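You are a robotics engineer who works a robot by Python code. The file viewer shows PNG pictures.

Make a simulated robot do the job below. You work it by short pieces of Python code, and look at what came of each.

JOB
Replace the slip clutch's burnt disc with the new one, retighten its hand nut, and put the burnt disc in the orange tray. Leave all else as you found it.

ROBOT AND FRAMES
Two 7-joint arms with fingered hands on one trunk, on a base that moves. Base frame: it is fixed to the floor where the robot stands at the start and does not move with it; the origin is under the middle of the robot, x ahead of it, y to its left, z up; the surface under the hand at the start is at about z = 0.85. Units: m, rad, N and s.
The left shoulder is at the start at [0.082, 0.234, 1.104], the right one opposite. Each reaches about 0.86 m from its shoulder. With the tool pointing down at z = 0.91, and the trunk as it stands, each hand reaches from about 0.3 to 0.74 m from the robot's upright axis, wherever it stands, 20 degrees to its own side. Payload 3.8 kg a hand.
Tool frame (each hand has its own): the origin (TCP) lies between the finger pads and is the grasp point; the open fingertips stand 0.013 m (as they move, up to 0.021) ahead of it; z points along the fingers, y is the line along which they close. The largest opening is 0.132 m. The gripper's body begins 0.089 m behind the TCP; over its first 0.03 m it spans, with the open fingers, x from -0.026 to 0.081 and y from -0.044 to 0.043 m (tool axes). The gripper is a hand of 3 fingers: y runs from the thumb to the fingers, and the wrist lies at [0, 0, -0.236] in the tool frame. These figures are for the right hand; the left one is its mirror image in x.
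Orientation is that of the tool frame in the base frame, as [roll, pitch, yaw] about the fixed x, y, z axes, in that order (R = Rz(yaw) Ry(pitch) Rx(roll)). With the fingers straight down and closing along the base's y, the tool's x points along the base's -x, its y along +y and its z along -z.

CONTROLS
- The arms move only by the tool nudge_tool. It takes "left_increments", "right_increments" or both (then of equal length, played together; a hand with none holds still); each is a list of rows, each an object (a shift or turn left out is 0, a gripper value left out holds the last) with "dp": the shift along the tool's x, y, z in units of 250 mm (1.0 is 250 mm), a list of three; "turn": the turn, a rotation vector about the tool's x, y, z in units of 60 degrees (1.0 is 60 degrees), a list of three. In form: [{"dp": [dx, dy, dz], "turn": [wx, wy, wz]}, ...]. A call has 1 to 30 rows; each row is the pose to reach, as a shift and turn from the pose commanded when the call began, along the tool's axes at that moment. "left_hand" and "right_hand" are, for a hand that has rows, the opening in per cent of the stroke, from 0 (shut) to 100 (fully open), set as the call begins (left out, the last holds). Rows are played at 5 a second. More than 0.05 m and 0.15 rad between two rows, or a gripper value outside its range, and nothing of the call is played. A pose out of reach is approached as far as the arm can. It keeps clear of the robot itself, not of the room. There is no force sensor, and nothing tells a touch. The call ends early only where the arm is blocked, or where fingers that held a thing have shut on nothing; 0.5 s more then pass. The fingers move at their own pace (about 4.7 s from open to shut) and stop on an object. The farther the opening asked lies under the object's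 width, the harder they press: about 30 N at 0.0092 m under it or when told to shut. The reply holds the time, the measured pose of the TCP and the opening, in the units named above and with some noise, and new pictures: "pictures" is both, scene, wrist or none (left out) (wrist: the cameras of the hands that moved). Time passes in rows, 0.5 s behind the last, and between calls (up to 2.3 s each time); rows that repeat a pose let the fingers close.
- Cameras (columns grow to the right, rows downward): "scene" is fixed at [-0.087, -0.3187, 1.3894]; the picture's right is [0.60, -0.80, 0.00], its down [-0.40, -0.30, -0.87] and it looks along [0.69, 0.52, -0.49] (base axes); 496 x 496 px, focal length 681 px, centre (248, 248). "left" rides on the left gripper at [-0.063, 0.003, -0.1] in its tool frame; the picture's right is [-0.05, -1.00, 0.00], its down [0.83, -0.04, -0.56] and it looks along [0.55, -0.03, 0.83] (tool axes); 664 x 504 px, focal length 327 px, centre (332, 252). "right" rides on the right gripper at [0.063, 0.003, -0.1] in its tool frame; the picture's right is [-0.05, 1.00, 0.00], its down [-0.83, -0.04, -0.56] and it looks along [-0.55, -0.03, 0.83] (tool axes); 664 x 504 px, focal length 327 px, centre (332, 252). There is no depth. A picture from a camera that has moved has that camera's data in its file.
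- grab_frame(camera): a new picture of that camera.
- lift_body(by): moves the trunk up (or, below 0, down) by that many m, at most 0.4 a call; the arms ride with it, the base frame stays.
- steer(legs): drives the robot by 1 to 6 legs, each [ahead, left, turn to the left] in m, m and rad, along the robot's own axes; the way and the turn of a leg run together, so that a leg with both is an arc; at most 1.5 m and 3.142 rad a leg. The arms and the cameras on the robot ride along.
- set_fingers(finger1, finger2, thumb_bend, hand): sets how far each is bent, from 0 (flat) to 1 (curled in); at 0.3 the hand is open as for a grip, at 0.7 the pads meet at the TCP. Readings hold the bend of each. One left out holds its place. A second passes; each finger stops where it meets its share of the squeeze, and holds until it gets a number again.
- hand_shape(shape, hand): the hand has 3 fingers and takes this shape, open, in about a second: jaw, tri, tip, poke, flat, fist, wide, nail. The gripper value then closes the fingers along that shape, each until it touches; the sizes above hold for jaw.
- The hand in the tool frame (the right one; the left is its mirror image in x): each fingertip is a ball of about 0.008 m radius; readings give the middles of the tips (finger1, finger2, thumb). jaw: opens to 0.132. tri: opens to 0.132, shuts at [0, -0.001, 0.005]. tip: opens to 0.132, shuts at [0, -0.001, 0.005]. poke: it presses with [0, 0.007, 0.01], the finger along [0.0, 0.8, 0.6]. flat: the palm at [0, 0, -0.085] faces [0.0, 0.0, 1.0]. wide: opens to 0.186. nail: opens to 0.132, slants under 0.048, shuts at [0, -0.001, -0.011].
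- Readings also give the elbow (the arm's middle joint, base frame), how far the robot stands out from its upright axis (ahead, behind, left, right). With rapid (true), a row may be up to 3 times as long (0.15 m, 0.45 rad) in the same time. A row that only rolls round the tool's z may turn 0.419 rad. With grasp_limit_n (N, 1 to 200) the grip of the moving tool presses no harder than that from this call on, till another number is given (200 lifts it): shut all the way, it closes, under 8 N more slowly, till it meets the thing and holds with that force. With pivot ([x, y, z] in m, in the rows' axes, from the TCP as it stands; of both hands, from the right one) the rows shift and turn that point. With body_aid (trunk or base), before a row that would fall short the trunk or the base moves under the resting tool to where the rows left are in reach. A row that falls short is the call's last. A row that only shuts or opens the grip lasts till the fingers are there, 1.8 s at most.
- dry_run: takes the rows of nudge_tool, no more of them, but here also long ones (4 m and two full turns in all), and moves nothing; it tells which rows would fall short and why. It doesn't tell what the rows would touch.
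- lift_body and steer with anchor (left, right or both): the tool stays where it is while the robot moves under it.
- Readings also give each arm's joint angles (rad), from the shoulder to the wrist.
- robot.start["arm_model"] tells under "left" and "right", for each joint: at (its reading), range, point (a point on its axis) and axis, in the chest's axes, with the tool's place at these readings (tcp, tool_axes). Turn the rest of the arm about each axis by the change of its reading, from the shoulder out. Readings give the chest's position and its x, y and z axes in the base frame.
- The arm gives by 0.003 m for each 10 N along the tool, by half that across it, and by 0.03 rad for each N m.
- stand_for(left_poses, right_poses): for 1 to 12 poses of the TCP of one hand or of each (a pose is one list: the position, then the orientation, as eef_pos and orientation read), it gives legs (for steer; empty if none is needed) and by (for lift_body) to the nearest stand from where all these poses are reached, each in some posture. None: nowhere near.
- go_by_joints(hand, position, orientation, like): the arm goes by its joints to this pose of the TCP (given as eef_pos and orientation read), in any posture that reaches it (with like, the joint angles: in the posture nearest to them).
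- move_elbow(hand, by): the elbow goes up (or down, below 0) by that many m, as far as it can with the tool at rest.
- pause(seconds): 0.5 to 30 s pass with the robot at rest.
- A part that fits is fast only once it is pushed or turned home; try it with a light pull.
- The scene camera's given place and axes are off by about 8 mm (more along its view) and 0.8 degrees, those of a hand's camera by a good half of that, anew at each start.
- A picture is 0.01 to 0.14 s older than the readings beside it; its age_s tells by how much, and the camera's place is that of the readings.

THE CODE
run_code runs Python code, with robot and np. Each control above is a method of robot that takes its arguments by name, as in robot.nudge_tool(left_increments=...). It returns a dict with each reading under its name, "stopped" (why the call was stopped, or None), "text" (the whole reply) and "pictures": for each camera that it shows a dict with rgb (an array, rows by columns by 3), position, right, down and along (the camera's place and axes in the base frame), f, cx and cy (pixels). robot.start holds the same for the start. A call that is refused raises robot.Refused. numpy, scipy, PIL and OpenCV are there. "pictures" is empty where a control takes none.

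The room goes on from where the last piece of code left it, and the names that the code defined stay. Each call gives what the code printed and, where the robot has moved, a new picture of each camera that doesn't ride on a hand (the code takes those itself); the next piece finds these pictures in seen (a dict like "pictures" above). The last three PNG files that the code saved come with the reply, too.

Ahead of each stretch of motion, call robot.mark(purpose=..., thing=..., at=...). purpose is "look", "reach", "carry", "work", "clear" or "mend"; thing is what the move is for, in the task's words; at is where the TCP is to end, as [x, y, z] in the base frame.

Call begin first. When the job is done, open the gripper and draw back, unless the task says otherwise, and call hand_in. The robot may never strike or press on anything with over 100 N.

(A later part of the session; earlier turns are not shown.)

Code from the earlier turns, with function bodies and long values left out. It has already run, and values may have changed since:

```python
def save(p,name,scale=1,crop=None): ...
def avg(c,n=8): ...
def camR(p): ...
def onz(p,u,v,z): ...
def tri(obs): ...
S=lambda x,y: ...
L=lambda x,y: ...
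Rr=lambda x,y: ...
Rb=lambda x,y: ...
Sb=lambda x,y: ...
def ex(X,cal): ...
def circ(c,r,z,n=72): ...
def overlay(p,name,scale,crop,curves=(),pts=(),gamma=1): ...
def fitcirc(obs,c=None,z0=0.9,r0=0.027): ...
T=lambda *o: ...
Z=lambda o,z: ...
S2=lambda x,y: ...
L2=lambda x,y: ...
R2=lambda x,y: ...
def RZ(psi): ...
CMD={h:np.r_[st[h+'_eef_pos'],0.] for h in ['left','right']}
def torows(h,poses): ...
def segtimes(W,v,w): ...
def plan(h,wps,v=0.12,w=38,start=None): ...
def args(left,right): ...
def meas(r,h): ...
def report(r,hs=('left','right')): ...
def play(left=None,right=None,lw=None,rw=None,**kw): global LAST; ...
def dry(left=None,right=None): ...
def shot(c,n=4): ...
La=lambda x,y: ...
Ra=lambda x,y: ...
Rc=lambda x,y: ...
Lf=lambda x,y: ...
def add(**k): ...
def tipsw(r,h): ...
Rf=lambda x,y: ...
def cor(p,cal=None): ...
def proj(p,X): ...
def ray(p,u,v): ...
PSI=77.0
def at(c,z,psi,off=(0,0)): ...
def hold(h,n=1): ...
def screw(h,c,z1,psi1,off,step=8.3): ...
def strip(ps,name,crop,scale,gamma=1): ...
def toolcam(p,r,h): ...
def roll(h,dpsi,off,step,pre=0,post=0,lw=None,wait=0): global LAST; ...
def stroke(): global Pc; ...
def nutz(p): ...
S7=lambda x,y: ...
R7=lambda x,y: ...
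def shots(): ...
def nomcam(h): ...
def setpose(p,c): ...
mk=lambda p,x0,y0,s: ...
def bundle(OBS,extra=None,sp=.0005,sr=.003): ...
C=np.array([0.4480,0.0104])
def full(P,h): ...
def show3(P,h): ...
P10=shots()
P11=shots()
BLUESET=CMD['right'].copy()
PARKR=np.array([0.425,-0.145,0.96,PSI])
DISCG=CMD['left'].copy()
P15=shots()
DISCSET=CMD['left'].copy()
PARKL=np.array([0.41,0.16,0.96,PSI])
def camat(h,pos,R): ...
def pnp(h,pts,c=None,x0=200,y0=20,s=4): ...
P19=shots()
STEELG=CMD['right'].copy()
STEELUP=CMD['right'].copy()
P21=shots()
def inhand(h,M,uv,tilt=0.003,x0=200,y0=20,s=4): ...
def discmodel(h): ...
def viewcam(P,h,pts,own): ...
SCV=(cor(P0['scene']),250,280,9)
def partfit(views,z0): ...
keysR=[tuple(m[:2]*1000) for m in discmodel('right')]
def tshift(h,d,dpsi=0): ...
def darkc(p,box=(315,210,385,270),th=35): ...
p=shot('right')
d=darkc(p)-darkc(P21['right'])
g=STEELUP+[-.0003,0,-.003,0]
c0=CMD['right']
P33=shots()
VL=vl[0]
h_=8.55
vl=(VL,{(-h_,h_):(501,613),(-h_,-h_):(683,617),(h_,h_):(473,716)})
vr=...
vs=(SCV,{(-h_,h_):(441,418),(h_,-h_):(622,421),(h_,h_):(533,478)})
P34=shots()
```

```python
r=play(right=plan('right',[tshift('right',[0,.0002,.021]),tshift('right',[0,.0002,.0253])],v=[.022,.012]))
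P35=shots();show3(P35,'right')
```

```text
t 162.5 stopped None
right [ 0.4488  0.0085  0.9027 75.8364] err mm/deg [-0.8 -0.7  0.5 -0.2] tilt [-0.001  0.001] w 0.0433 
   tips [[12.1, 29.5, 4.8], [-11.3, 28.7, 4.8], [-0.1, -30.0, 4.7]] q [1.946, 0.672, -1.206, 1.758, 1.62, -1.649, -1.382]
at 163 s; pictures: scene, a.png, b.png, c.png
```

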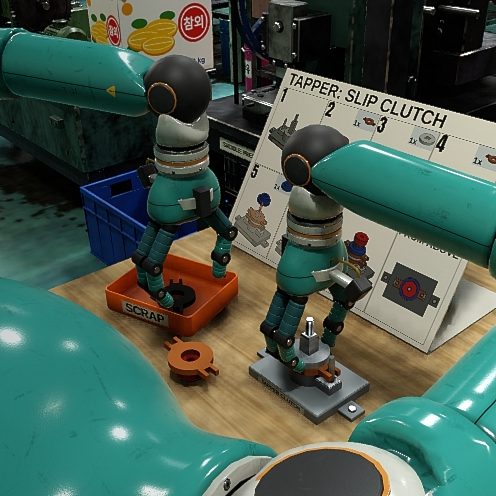

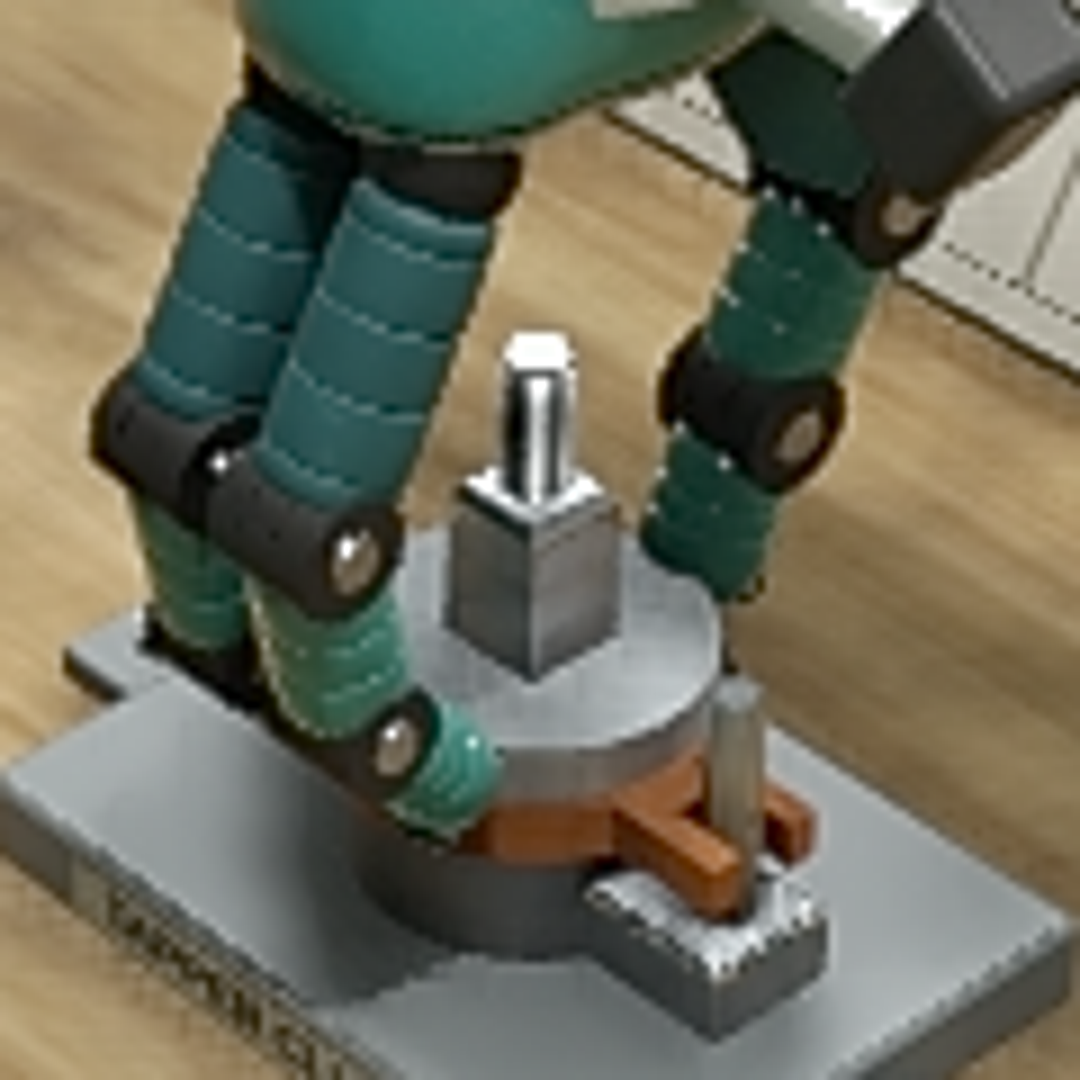

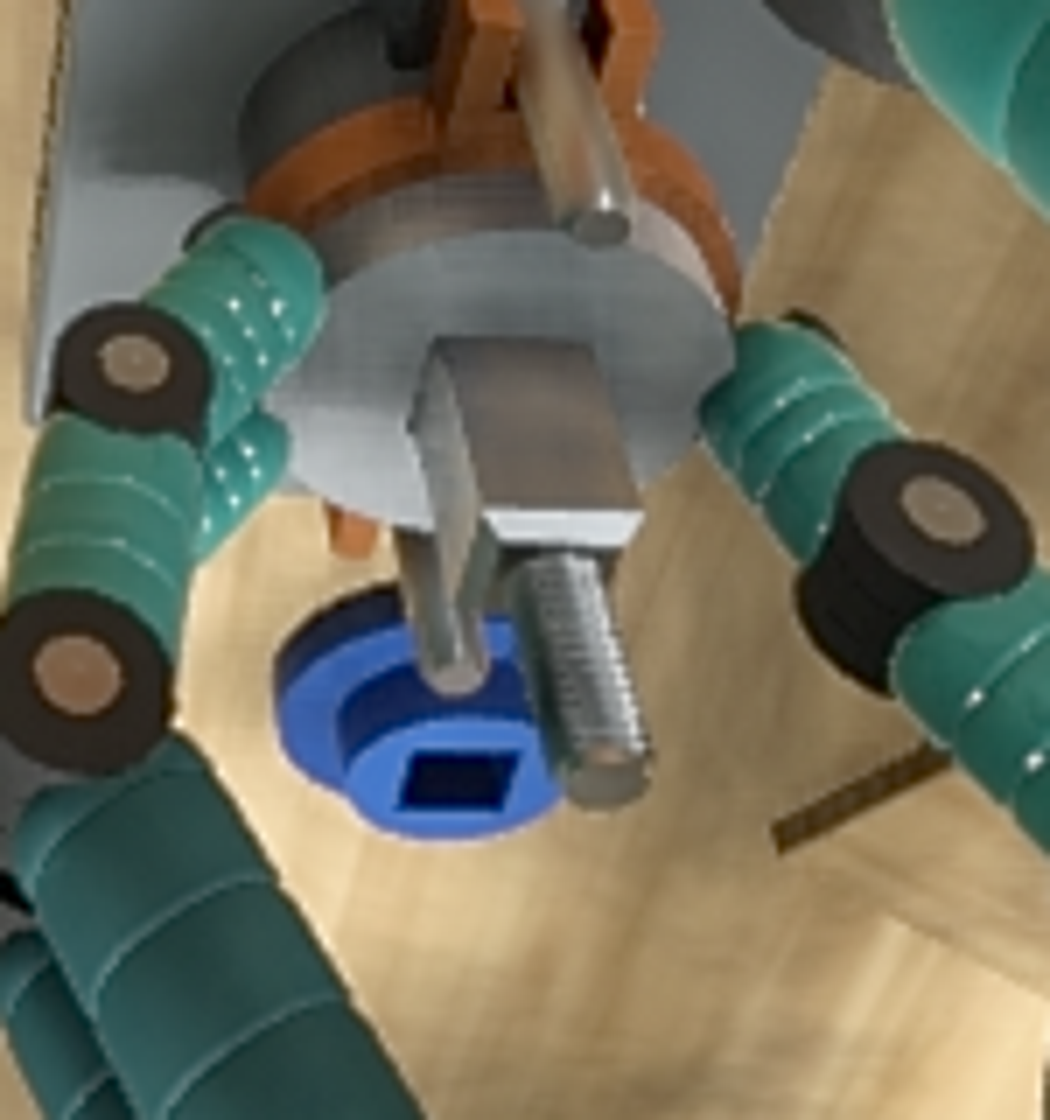

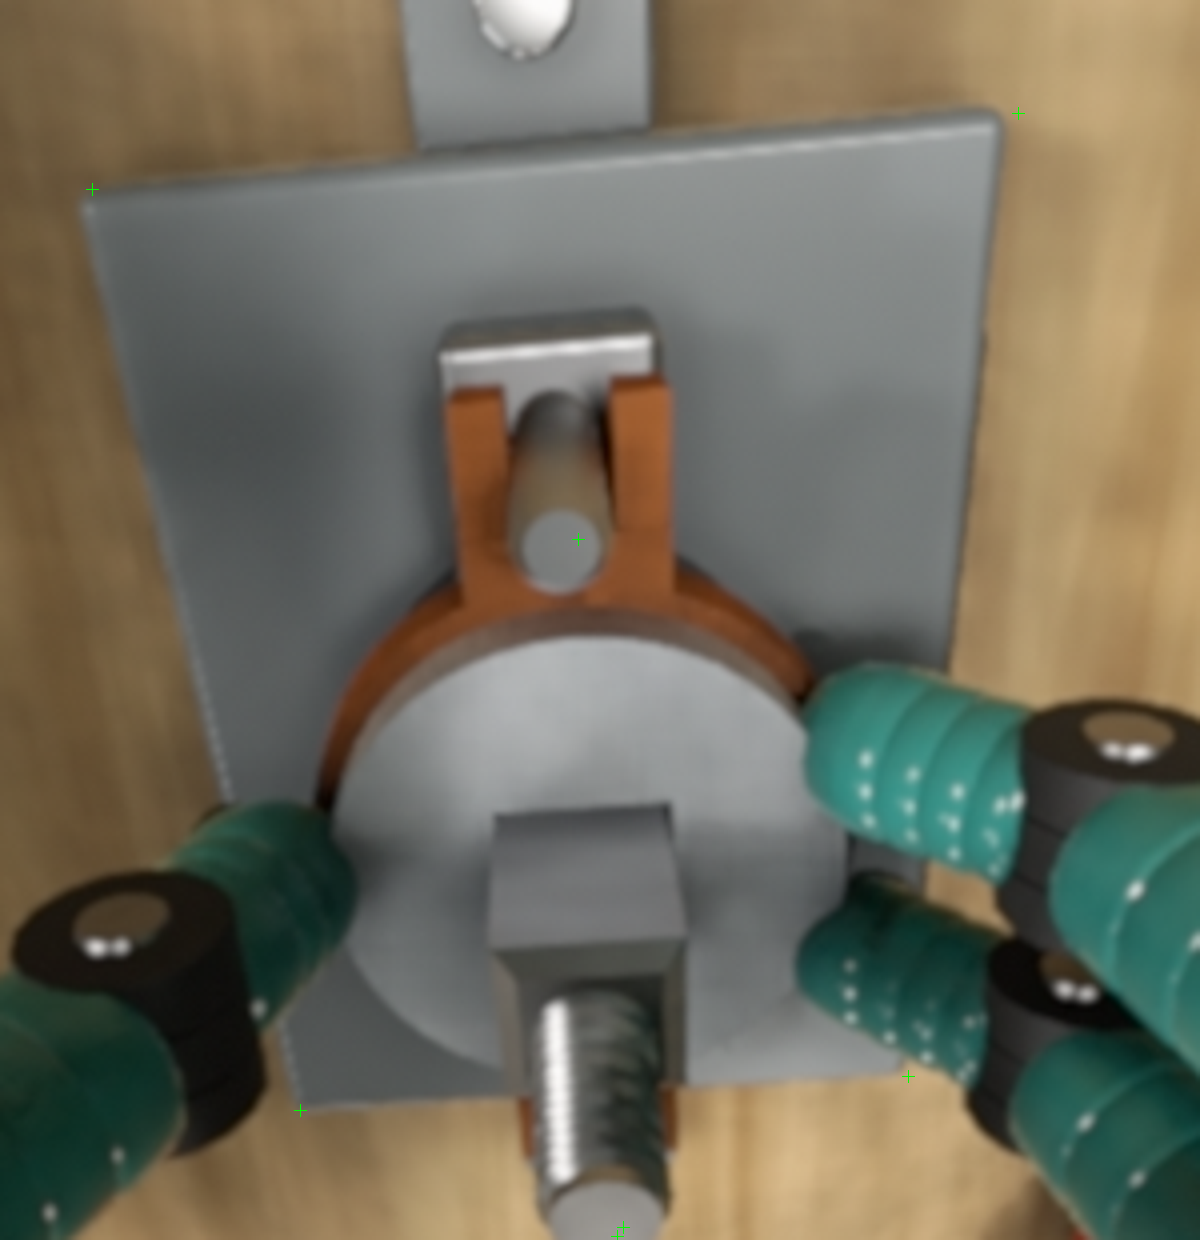

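```python
robot.mark(purpose='clear',thing='steel plate',at=list(PARKR[:3]))
r=play(right=np.vstack([hold('right',4),plan('right',[[*CMD['right'][:2],.94,PSI],[.44,-.03,.955,PSI],PARKR],v=[.07,.1,.14])]),rw=0.066)
robot.mark(purpose='reach',thing='good disc',at=list(DISCSET[:3]))
r=play(plan('left',[[*DISCSET[:2],.91,PSI],DISCSET],v=[.1,.05]))
P36=shots()
strip([P15['left'],P36['left']],'c.png',(225,100,450,340),4,.8)
overlay(P36['scene'],'a.png',9,(250,280,370,400),[circ(C,.026,.9006)],gamma=.7)
```

```text
t 166.7 stopped None
right [ 0.4241 -0.1462  0.9592 76.8103] err mm/deg [-0.9 -1.2 -0.8 -0.2] tilt [0.001 0.001] w 0.0648 
   tips [[11.9, 41.1, 4.4], [-11.7, 41.5, 5.4], [0.5, -42.0, 3.3]] q [1.887, 1.166, -1.056, 2.08, 1.796, -1.714, -1.538]
t 168.8 stopped None
left [ 0.3779  0.1342  0.8813 77.0393] err mm/deg [ 0.8 -1.   0.2  0. ] tilt [-0.002 -0.002] w 0.0693 
   tips [[-12.3, 42.7, 5.3], [12.4, 43.0, 4.8], [0.4, -44.4, 3.9]] q [2.021, 1.192, -1.463, 2.285, -1.447, 1.386, 1.293]
at 169 s; pictures: scene, c.png, a.png
```

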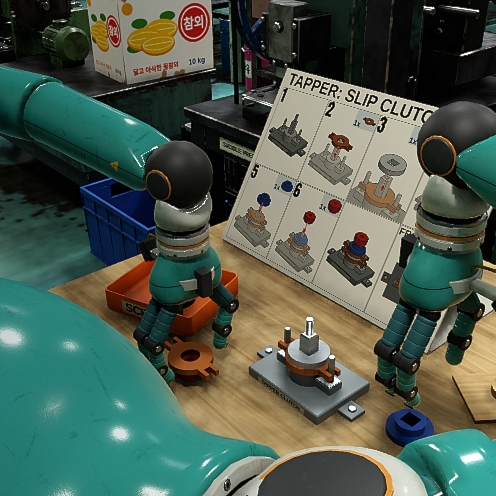

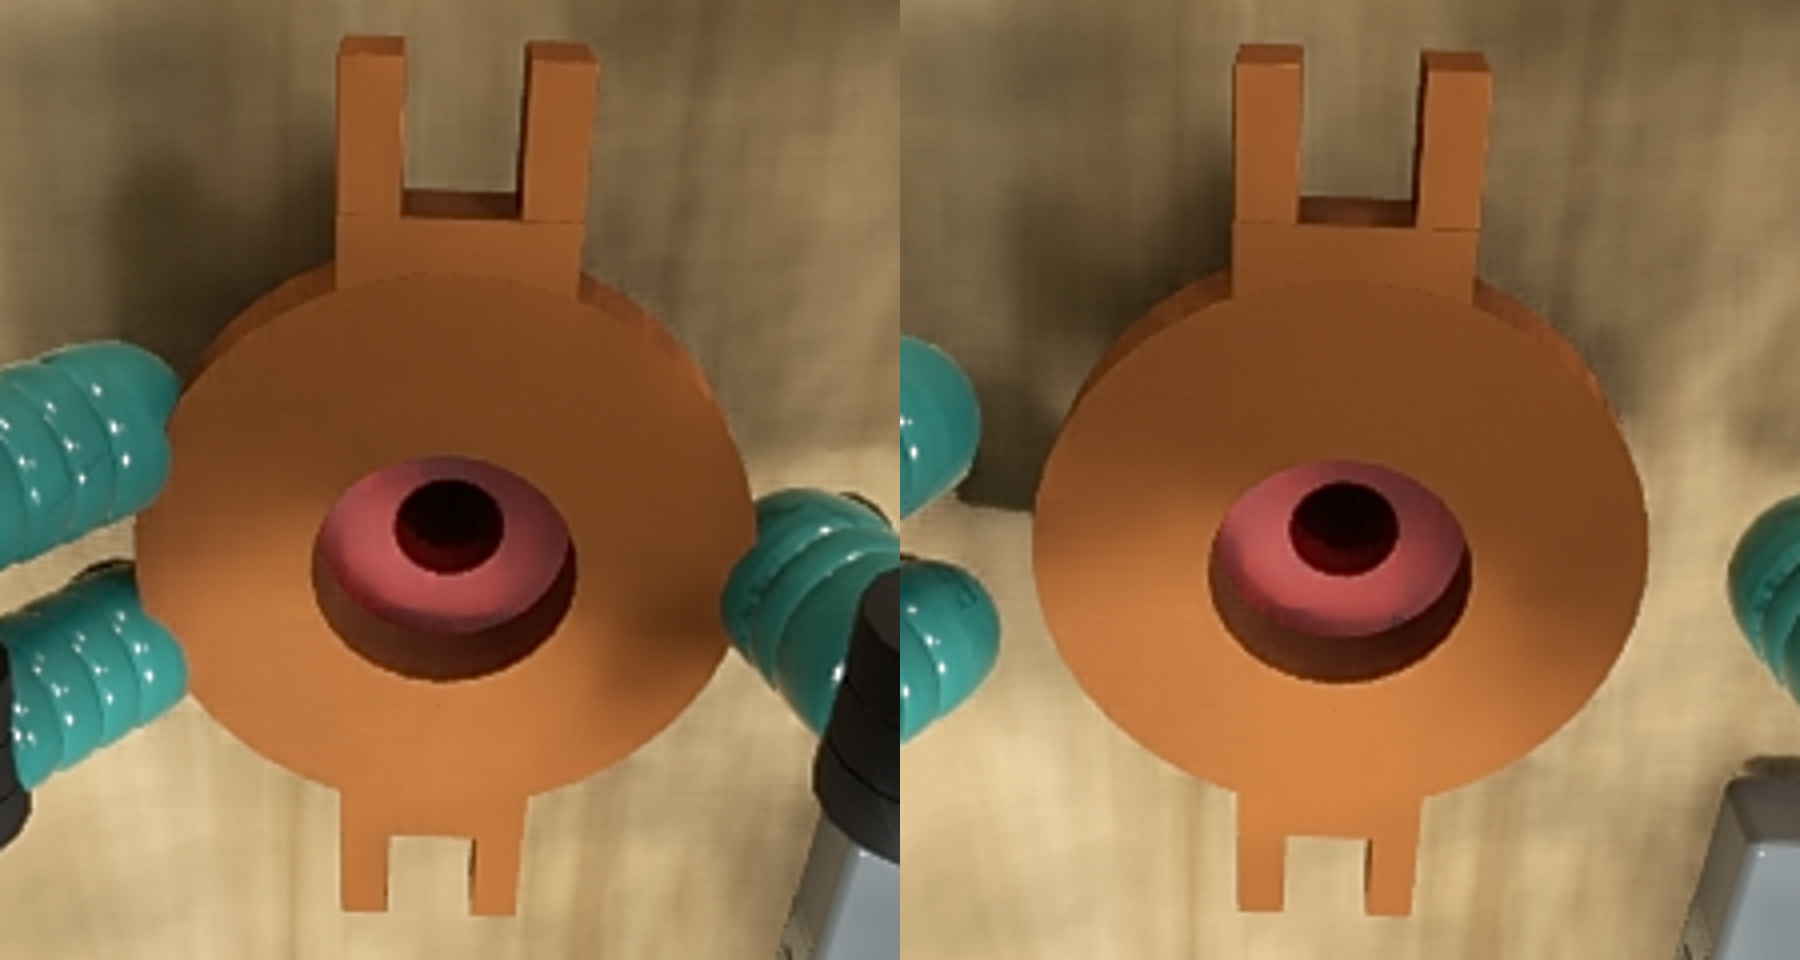

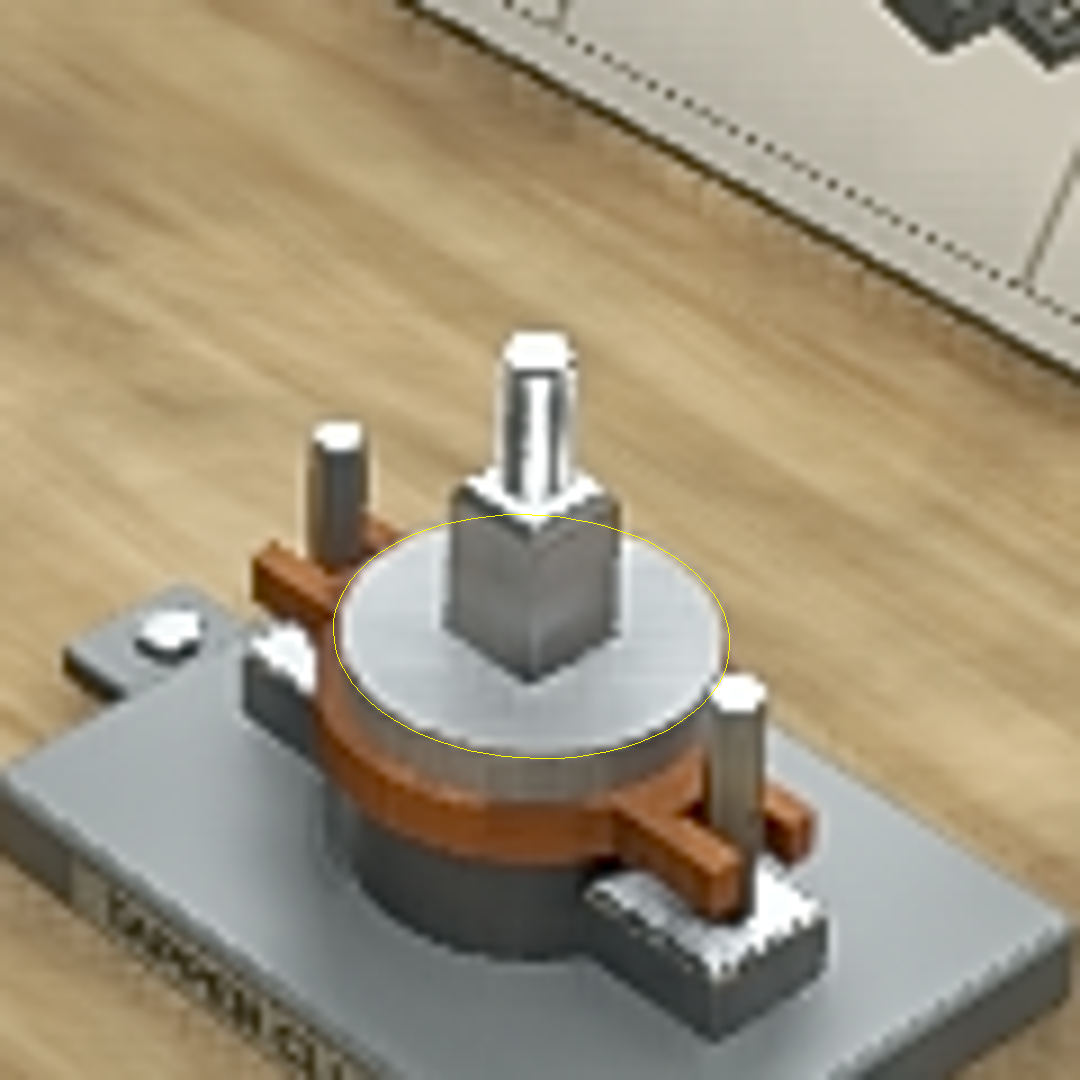

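```python
r=play(hold('left'),lw=0,grasp_limit_n=18)
assert .045<r['left_width']<.051
g=DISCG+[0,0,.027,-.4];c0=CMD['left']
robot.mark(purpose='carry',thing='good disc',at=list(DISCG[:3]))
r=play(plan('left',[[*c0[:2],.90,PSI],[.39,.11,.945,PSI],[.43,.042,.974,PSI],[*g[:2],.972,g[3]],[*g[:2],.957,g[3]],g],v=[.05,.11,.12,.08,.04,.03]))
P37=shots();show3(P37,'left')
```

```text
t 170.4 stopped None
left [ 0.3779  0.1343  0.8814 77.0393] err mm/deg [ 0.8 -0.9  0.3  0. ] tilt [-0.002 -0.002] w 0.048 
   tips [[-11.6, 32.1, 4.9], [12.0, 32.3, 5.3], [-0.1, -33.0, 3.9]] q [2.021, 1.192, -1.461, 2.285, -1.447, 1.386, 1.293]
t 174.4 stopped None
left [ 0.4487  0.0111  0.937  76.4665] err mm/deg [ 0.1  0.9  1.7 -0.1] tilt [-0.002  0.   ] w 0.048 
   tips [[-11.6, 32.1, 4.9], [12.0, 32.3, 5.3], [-0.1, -33.0, 3.9]] q [2.178, 0.789, -1.435, 1.785, -1.316, 1.48, 1.216]
at 174 s; pictures: scene, a.png, b.png, c.png
```

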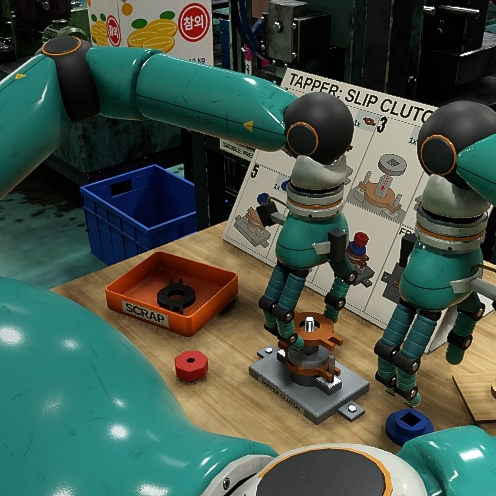

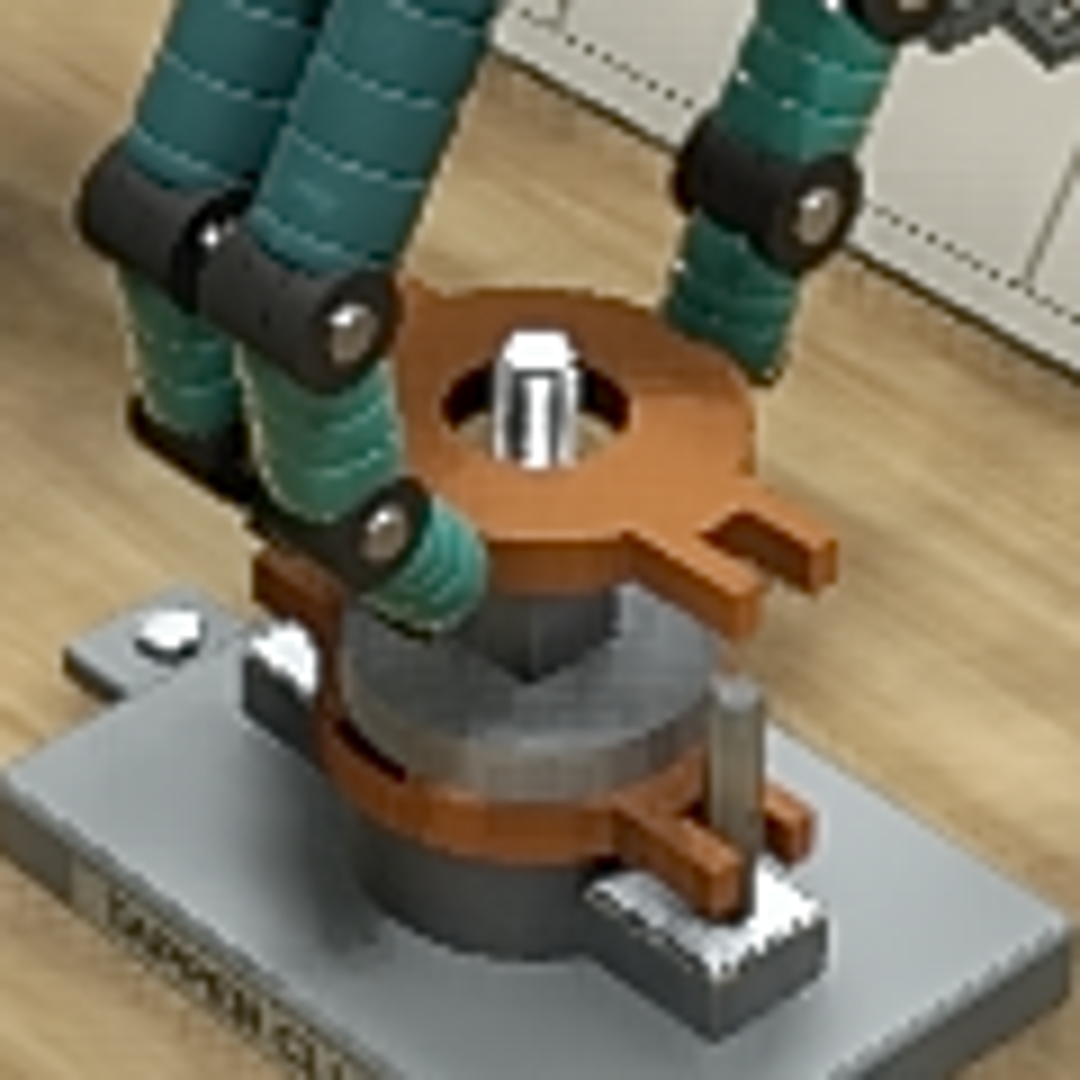

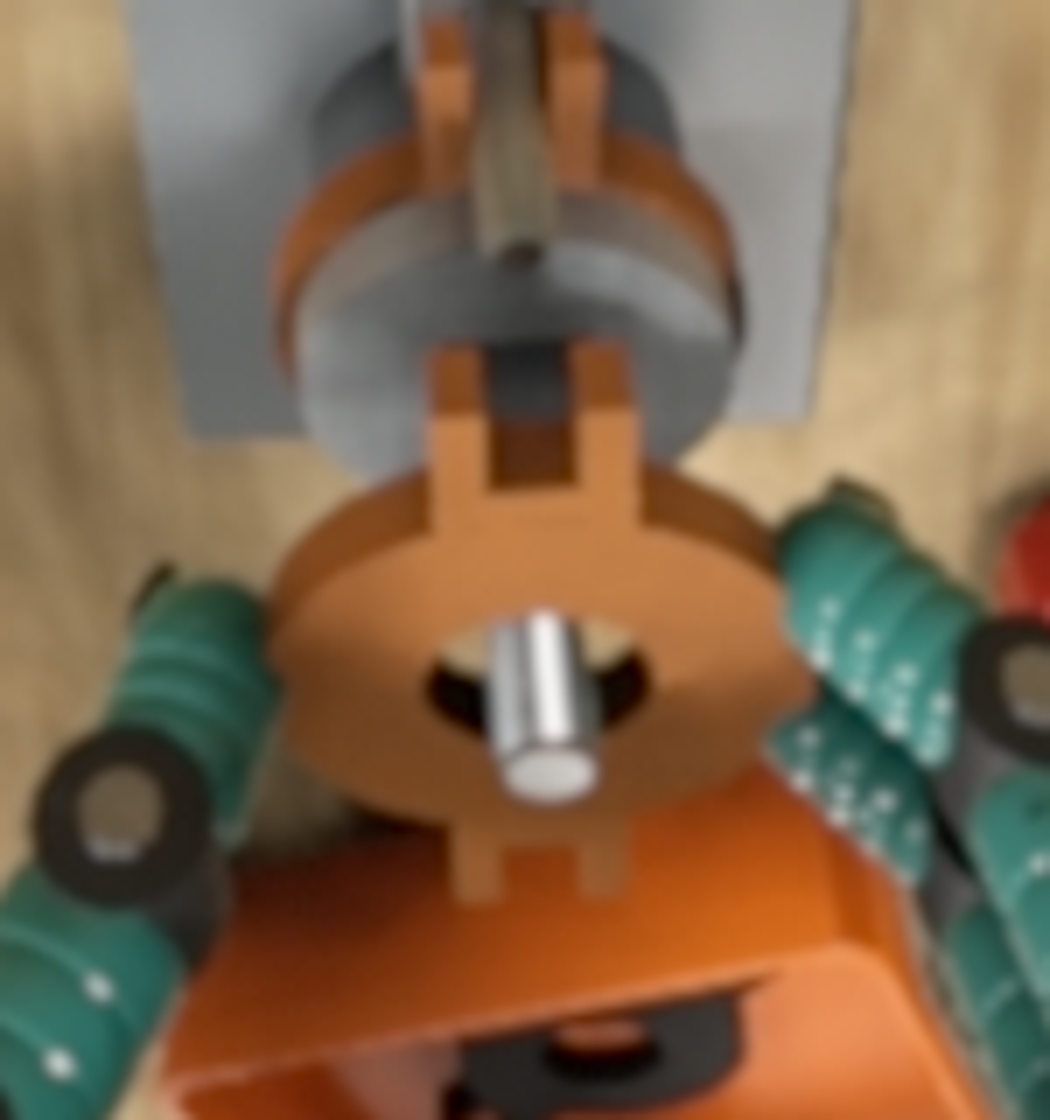

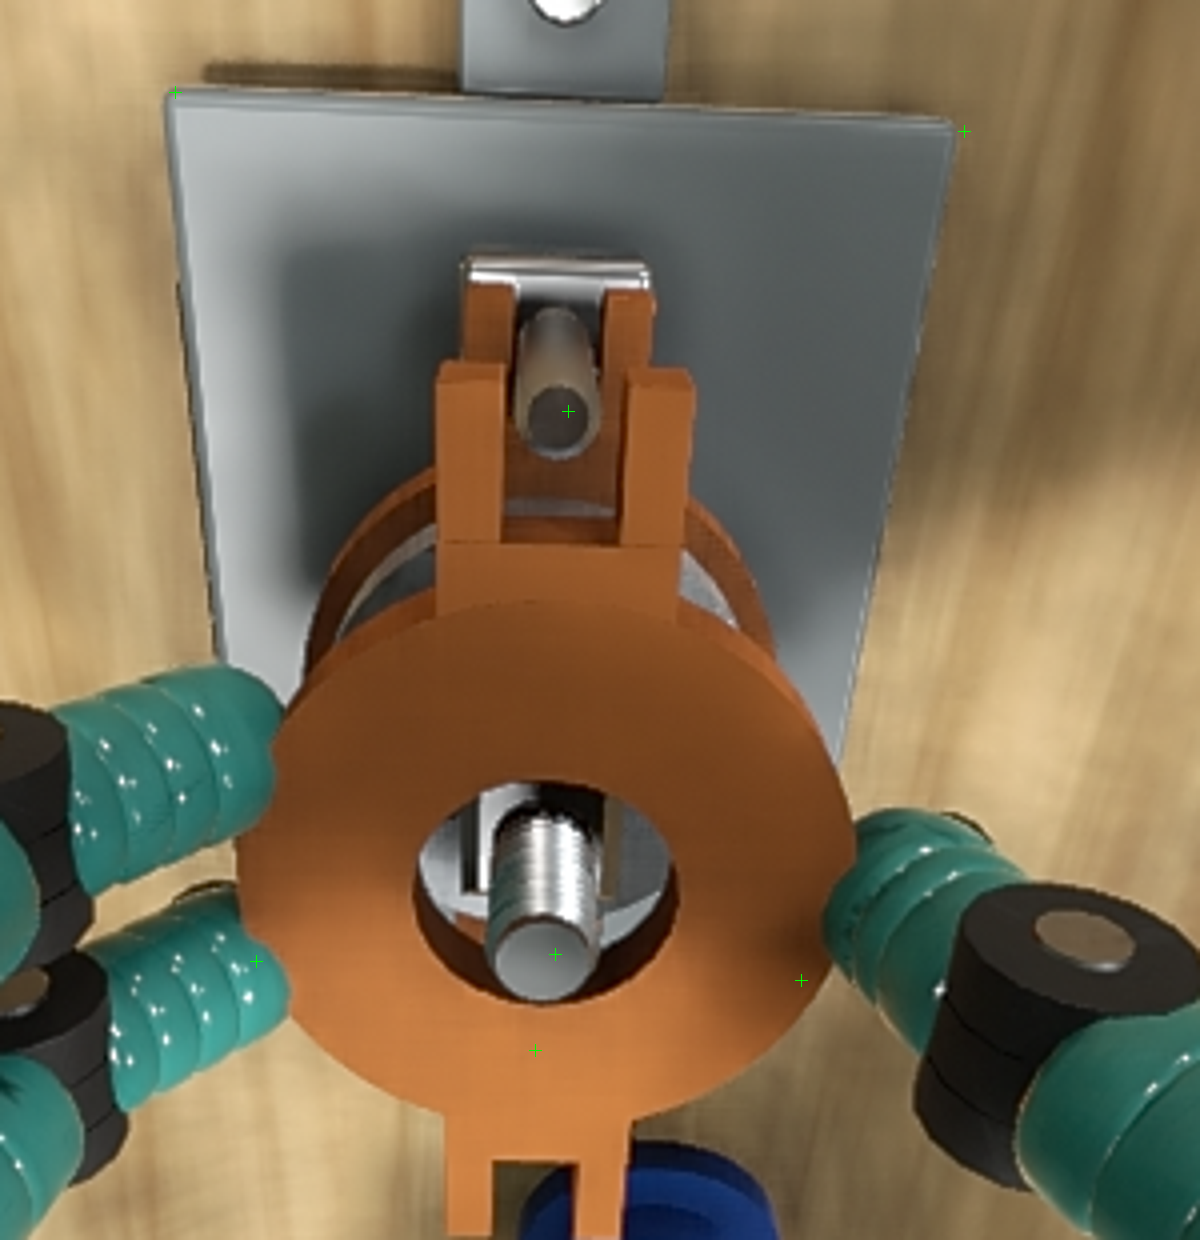

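```python
keysL=[tuple(m[:2]*1000) for m in discmodel('left')]
vl=(viewcam(P37,'left',dict(lpin=(556,415),stud=(542,959),nl=(164,95),fl=(956,129)),1),
 dict(zip(keysL,[(436,379),(504,380),(625,385),(696,387),(501,542),(621,546),(492,1160),(576,1162),(447,1236),(491,1236),(576,1239),(621,1240)])))
VR=viewcam(P37,'right',dict(rpin=(522,253),stud=(551,772),fl=(187,440),nl=(808,418)),0)
vr=(VR,dict(zip(keysR,[(425,416),(488,413),(577,408),(640,406),(490,490),(578,486),(503,846),(578,843),(456,905),(503,903),(583,900),(627,898)])))
vs=(SCV,{(43.9,9.5):(738,598),(43.9,4.6):(762,581),(43.9,-4.6):(816,552),(43.9,-9.5):(839,537),(0,0):(536,411)})
for v in ([vl],[vl,vr],[vl,vr,vs]): x=partfit(v,.935)
assert np.abs(x[:2]).max()<.0012 and abs(x[5])<.02
dz=.935-x[2]-.9086;dp=np.degrees(x[5])+.35
end=tshift('left',[-x[0],-x[1],dz+.0004],dp);print(end)
r=play(plan('left',[tshift('left',[-x[0],-x[1],.002],dp),tshift('left',[-x[0],-x[1],dz-.008],dp)],v=[.007,.014]))
P38=shots();show3(P38,'left')
```

```text
true-cmd mm [ 1.5 -0.1  0.1] rot deg [-0.05  0.06 -0.17] res [-0.1 -0.2  0.1  0.1  0.  -0.2 -0.   0.3]
true-cmd mm [-0.5 -0.3  0.1] rot deg [ 0.08 -0.02 -0.  ] res [ 0.1 -0.2 -0.1 -0.   0.   0.1 -0.   0.1]
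part off axis (tool axes) mm [-0.24 -0.46] top z 0.9354 rot deg [ 0.32  0.49 -0.94] rms 0.38
part off axis (tool axes) mm [-0.44 -0.46] top z 0.936 rot deg [ 0.29 -0.18 -0.97] rms 0.43
part off axis (tool axes) mm [-0.44 -0.45] top z 0.936 rot deg [ 0.24 -0.2  -0.96] rms 0.4
[ 0.448   0.0098  0.9075 75.9874]
t 176.7 stopped None
left [ 0.4484  0.0094  0.9163 75.9508] err mm/deg [ 0.4 -0.4  0.4 -0. ] tilt [-0.002 -0.001] w 0.048 
   tips [[-11.6, 32.1, 4.9], [12.0, 32.3, 5.3], [-0.1, -33.0, 3.9]] q [2.147, 0.778, -1.452, 1.798, -1.351, 1.452, 1.222]
at 177 s; pictures: scene, a.png, b.png, c.png
```

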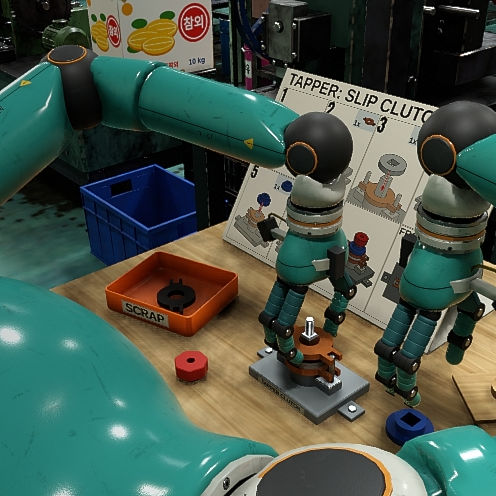

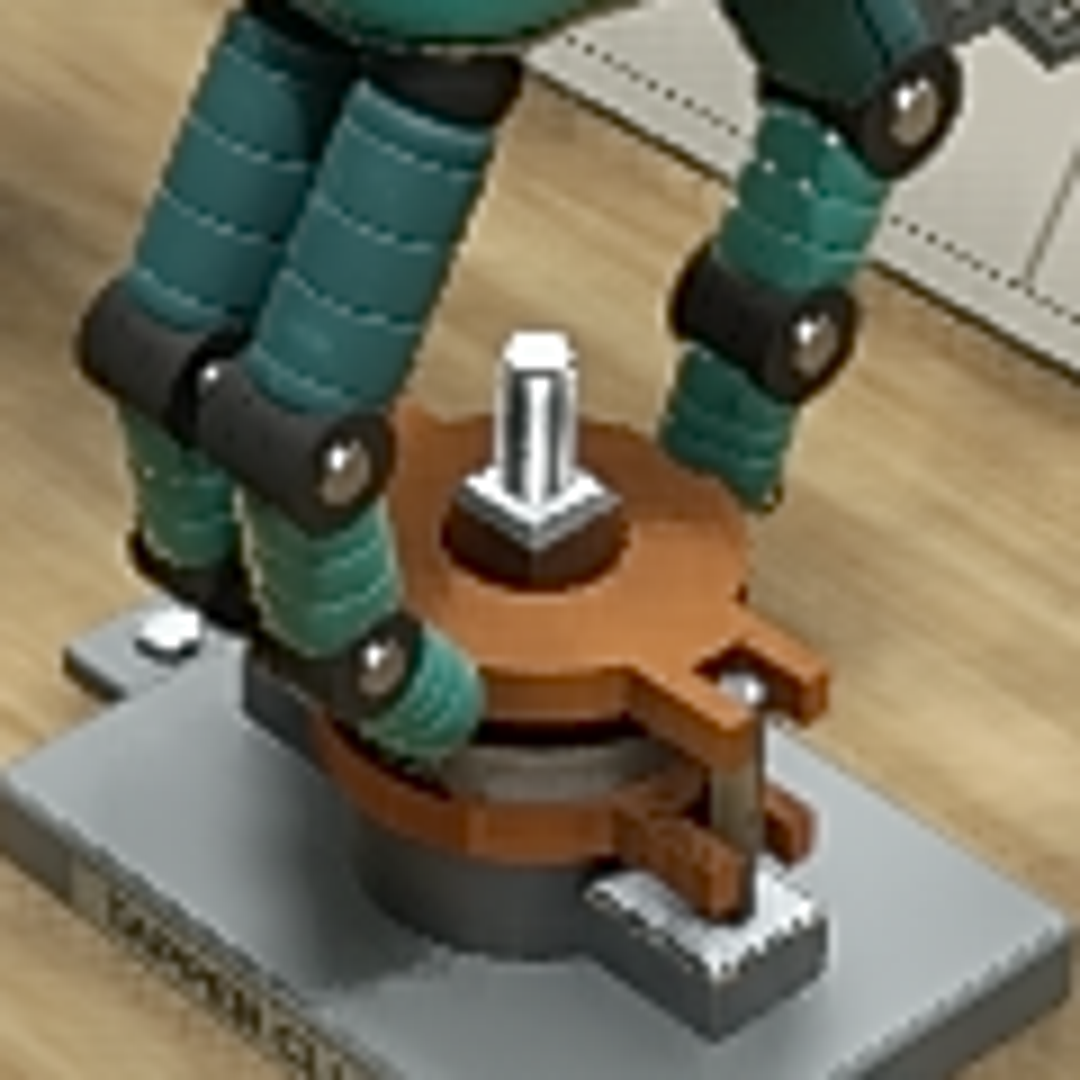

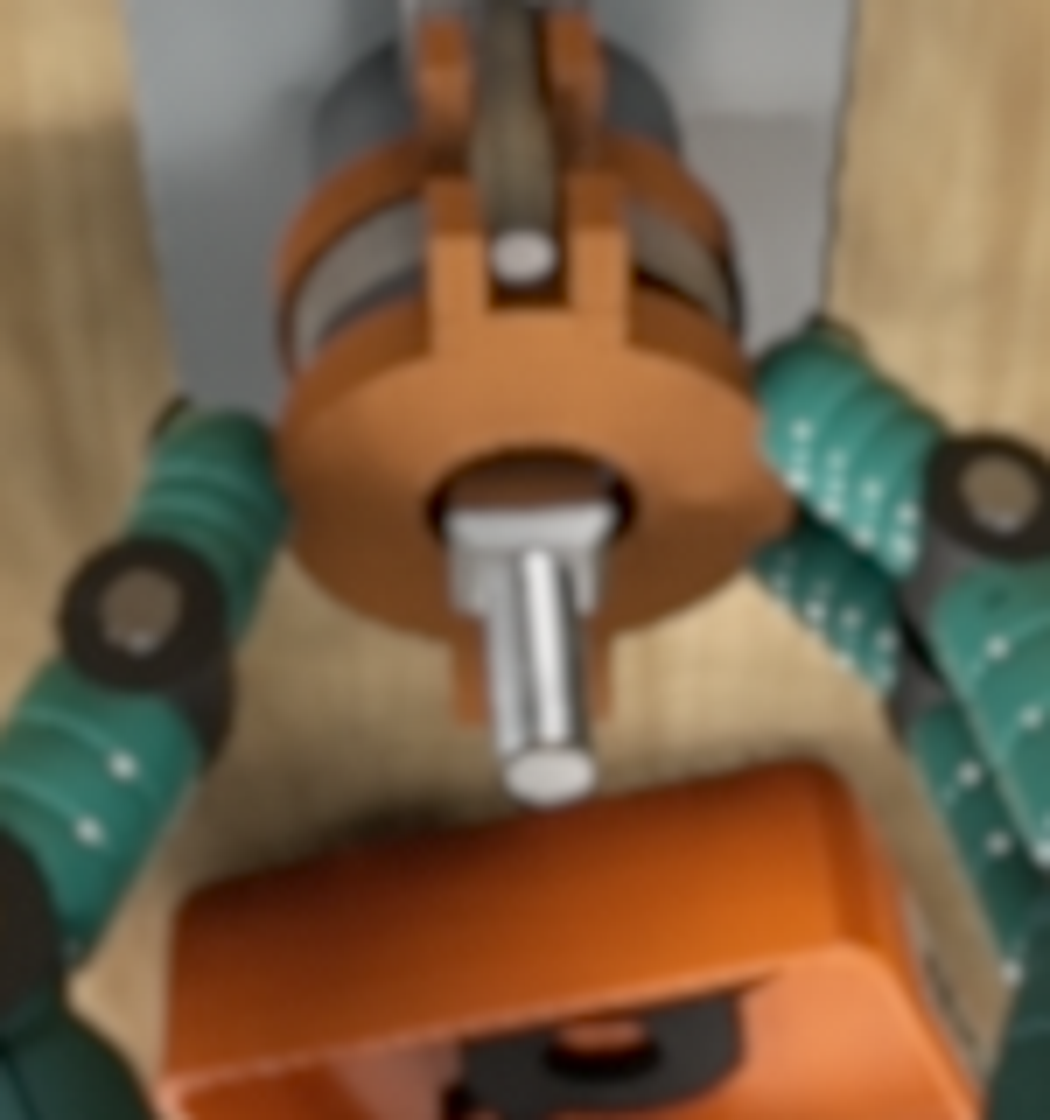

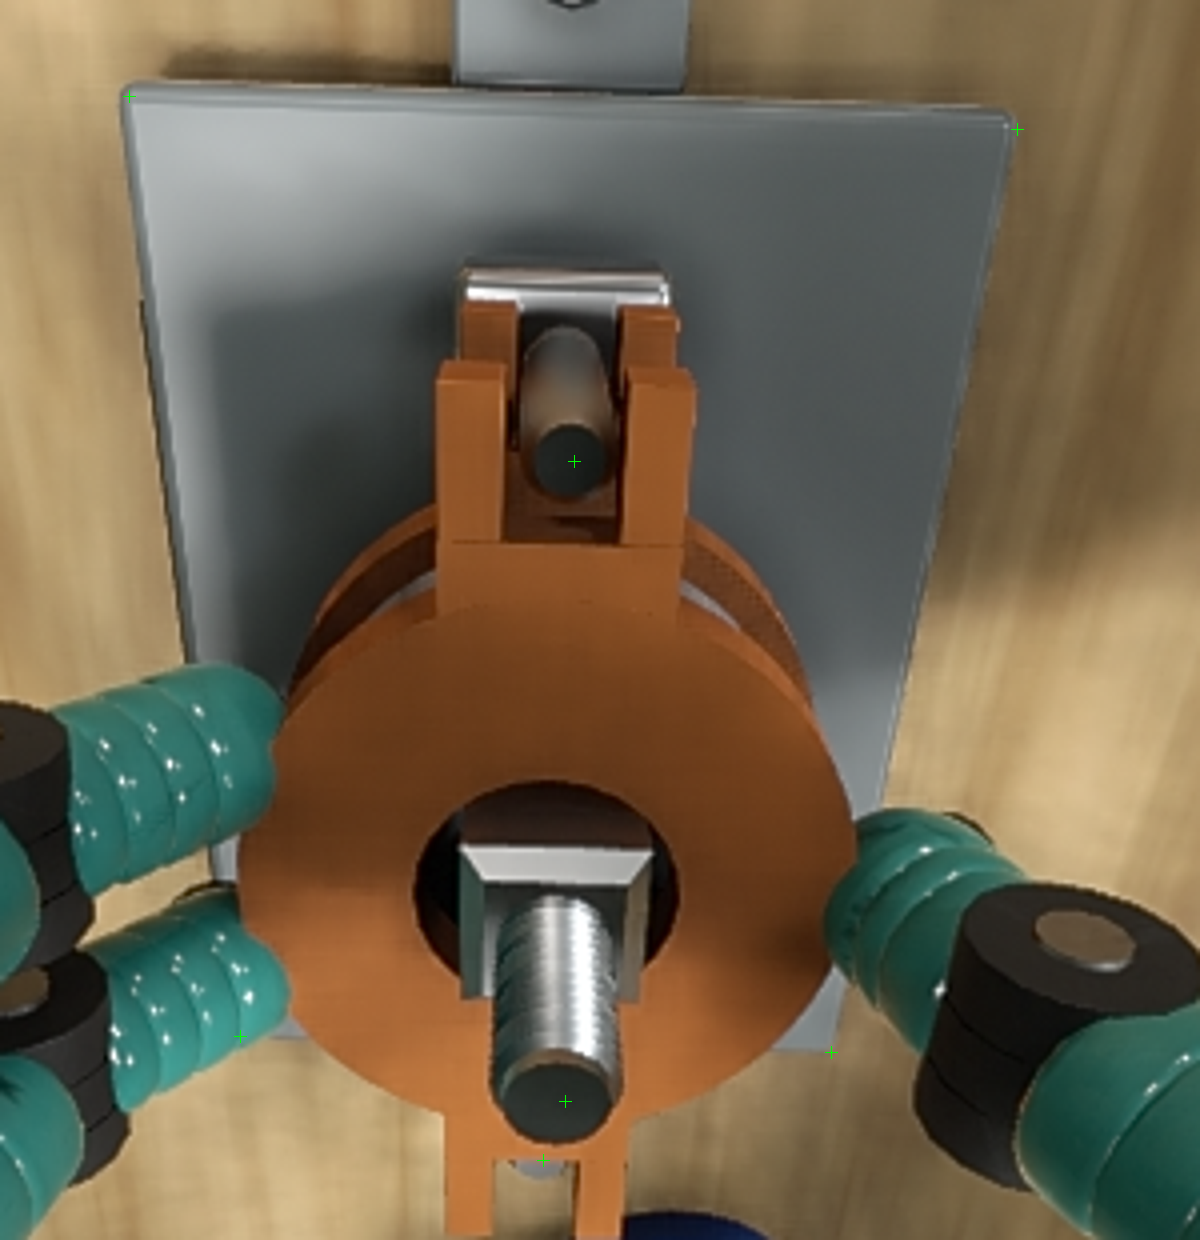

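```python
r=play(plan('left',[end+[.0002,0,0,0]],v=.013))
P39=shots()
assert abs(r['left_eef_pos'][2]-.9085)<.002
robot.mark(purpose='clear',thing='good disc',at=list(PARKL[:3]))
r=play(np.vstack([hold('left',4),plan('left',[[*CMD['left'][:2],.945,PSI],[.448,.05,.968,PSI],PARKL],v=[.07,.1,.14])]),lw=0.067)
robot.mark(purpose='reach',thing='blue pressure plate',at=list(BLUESET[:3]))
r=play(right=plan('right',[[*BLUESET[:2],.90,PSI],BLUESET],v=[.1,.05]),rw=0.056)
P40=shots()
strip([P11['right'],P40['right']],'c.png',(235,140,460,330),4,.7)
strip([P10['scene'],P40['scene']],'a.png',(265,310,355,400),9,.7)
strip([P11['left'],P40['left']],'b.png',(360,380,470,460),8,.7)
```

```text
t 178.0 stopped None
left [ 0.4475  0.0096  0.9092 76.0652] err mm/deg [-0.7 -0.2  1.7  0.1] tilt [-0.002 -0.003] w 0.048 
   tips [[-11.6, 32.1, 4.9], [12.0, 32.3, 5.3], [-0.1, -33.0, 3.9]] q [2.135, 0.775, -1.459, 1.799, -1.365, 1.442, 1.222]
t 182.4 stopped None
left [ 0.4092  0.1605  0.9601 76.8676] err mm/deg [-0.8  0.5  0.1 -0.1] tilt [ 0.    -0.001] w 0.0666 
   tips [[-11.6, 40.5, 5.0], [12.5, 41.2, 4.4], [-0.3, -42.8, 4.4]] q [2.136, 1.29, -1.381, 2.149, -1.253, 1.52, 1.096]
t 184.5 stopped None
right [ 0.4463 -0.1248  0.873  76.8676] err mm/deg [-0.3  1.   1.7 -0.1] tilt [ 0.002 -0.   ] w 0.0557 
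   tips [[12.2, 35.8, 5.6], [-11.8, 36.3, 5.3], [0.3, -37.3, 4.3]] q [1.766, 1.054, -1.176, 2.018, 1.592, -1.592, -1.555]
at 185 s; pictures: scene, c.png, a.png, b.png
```

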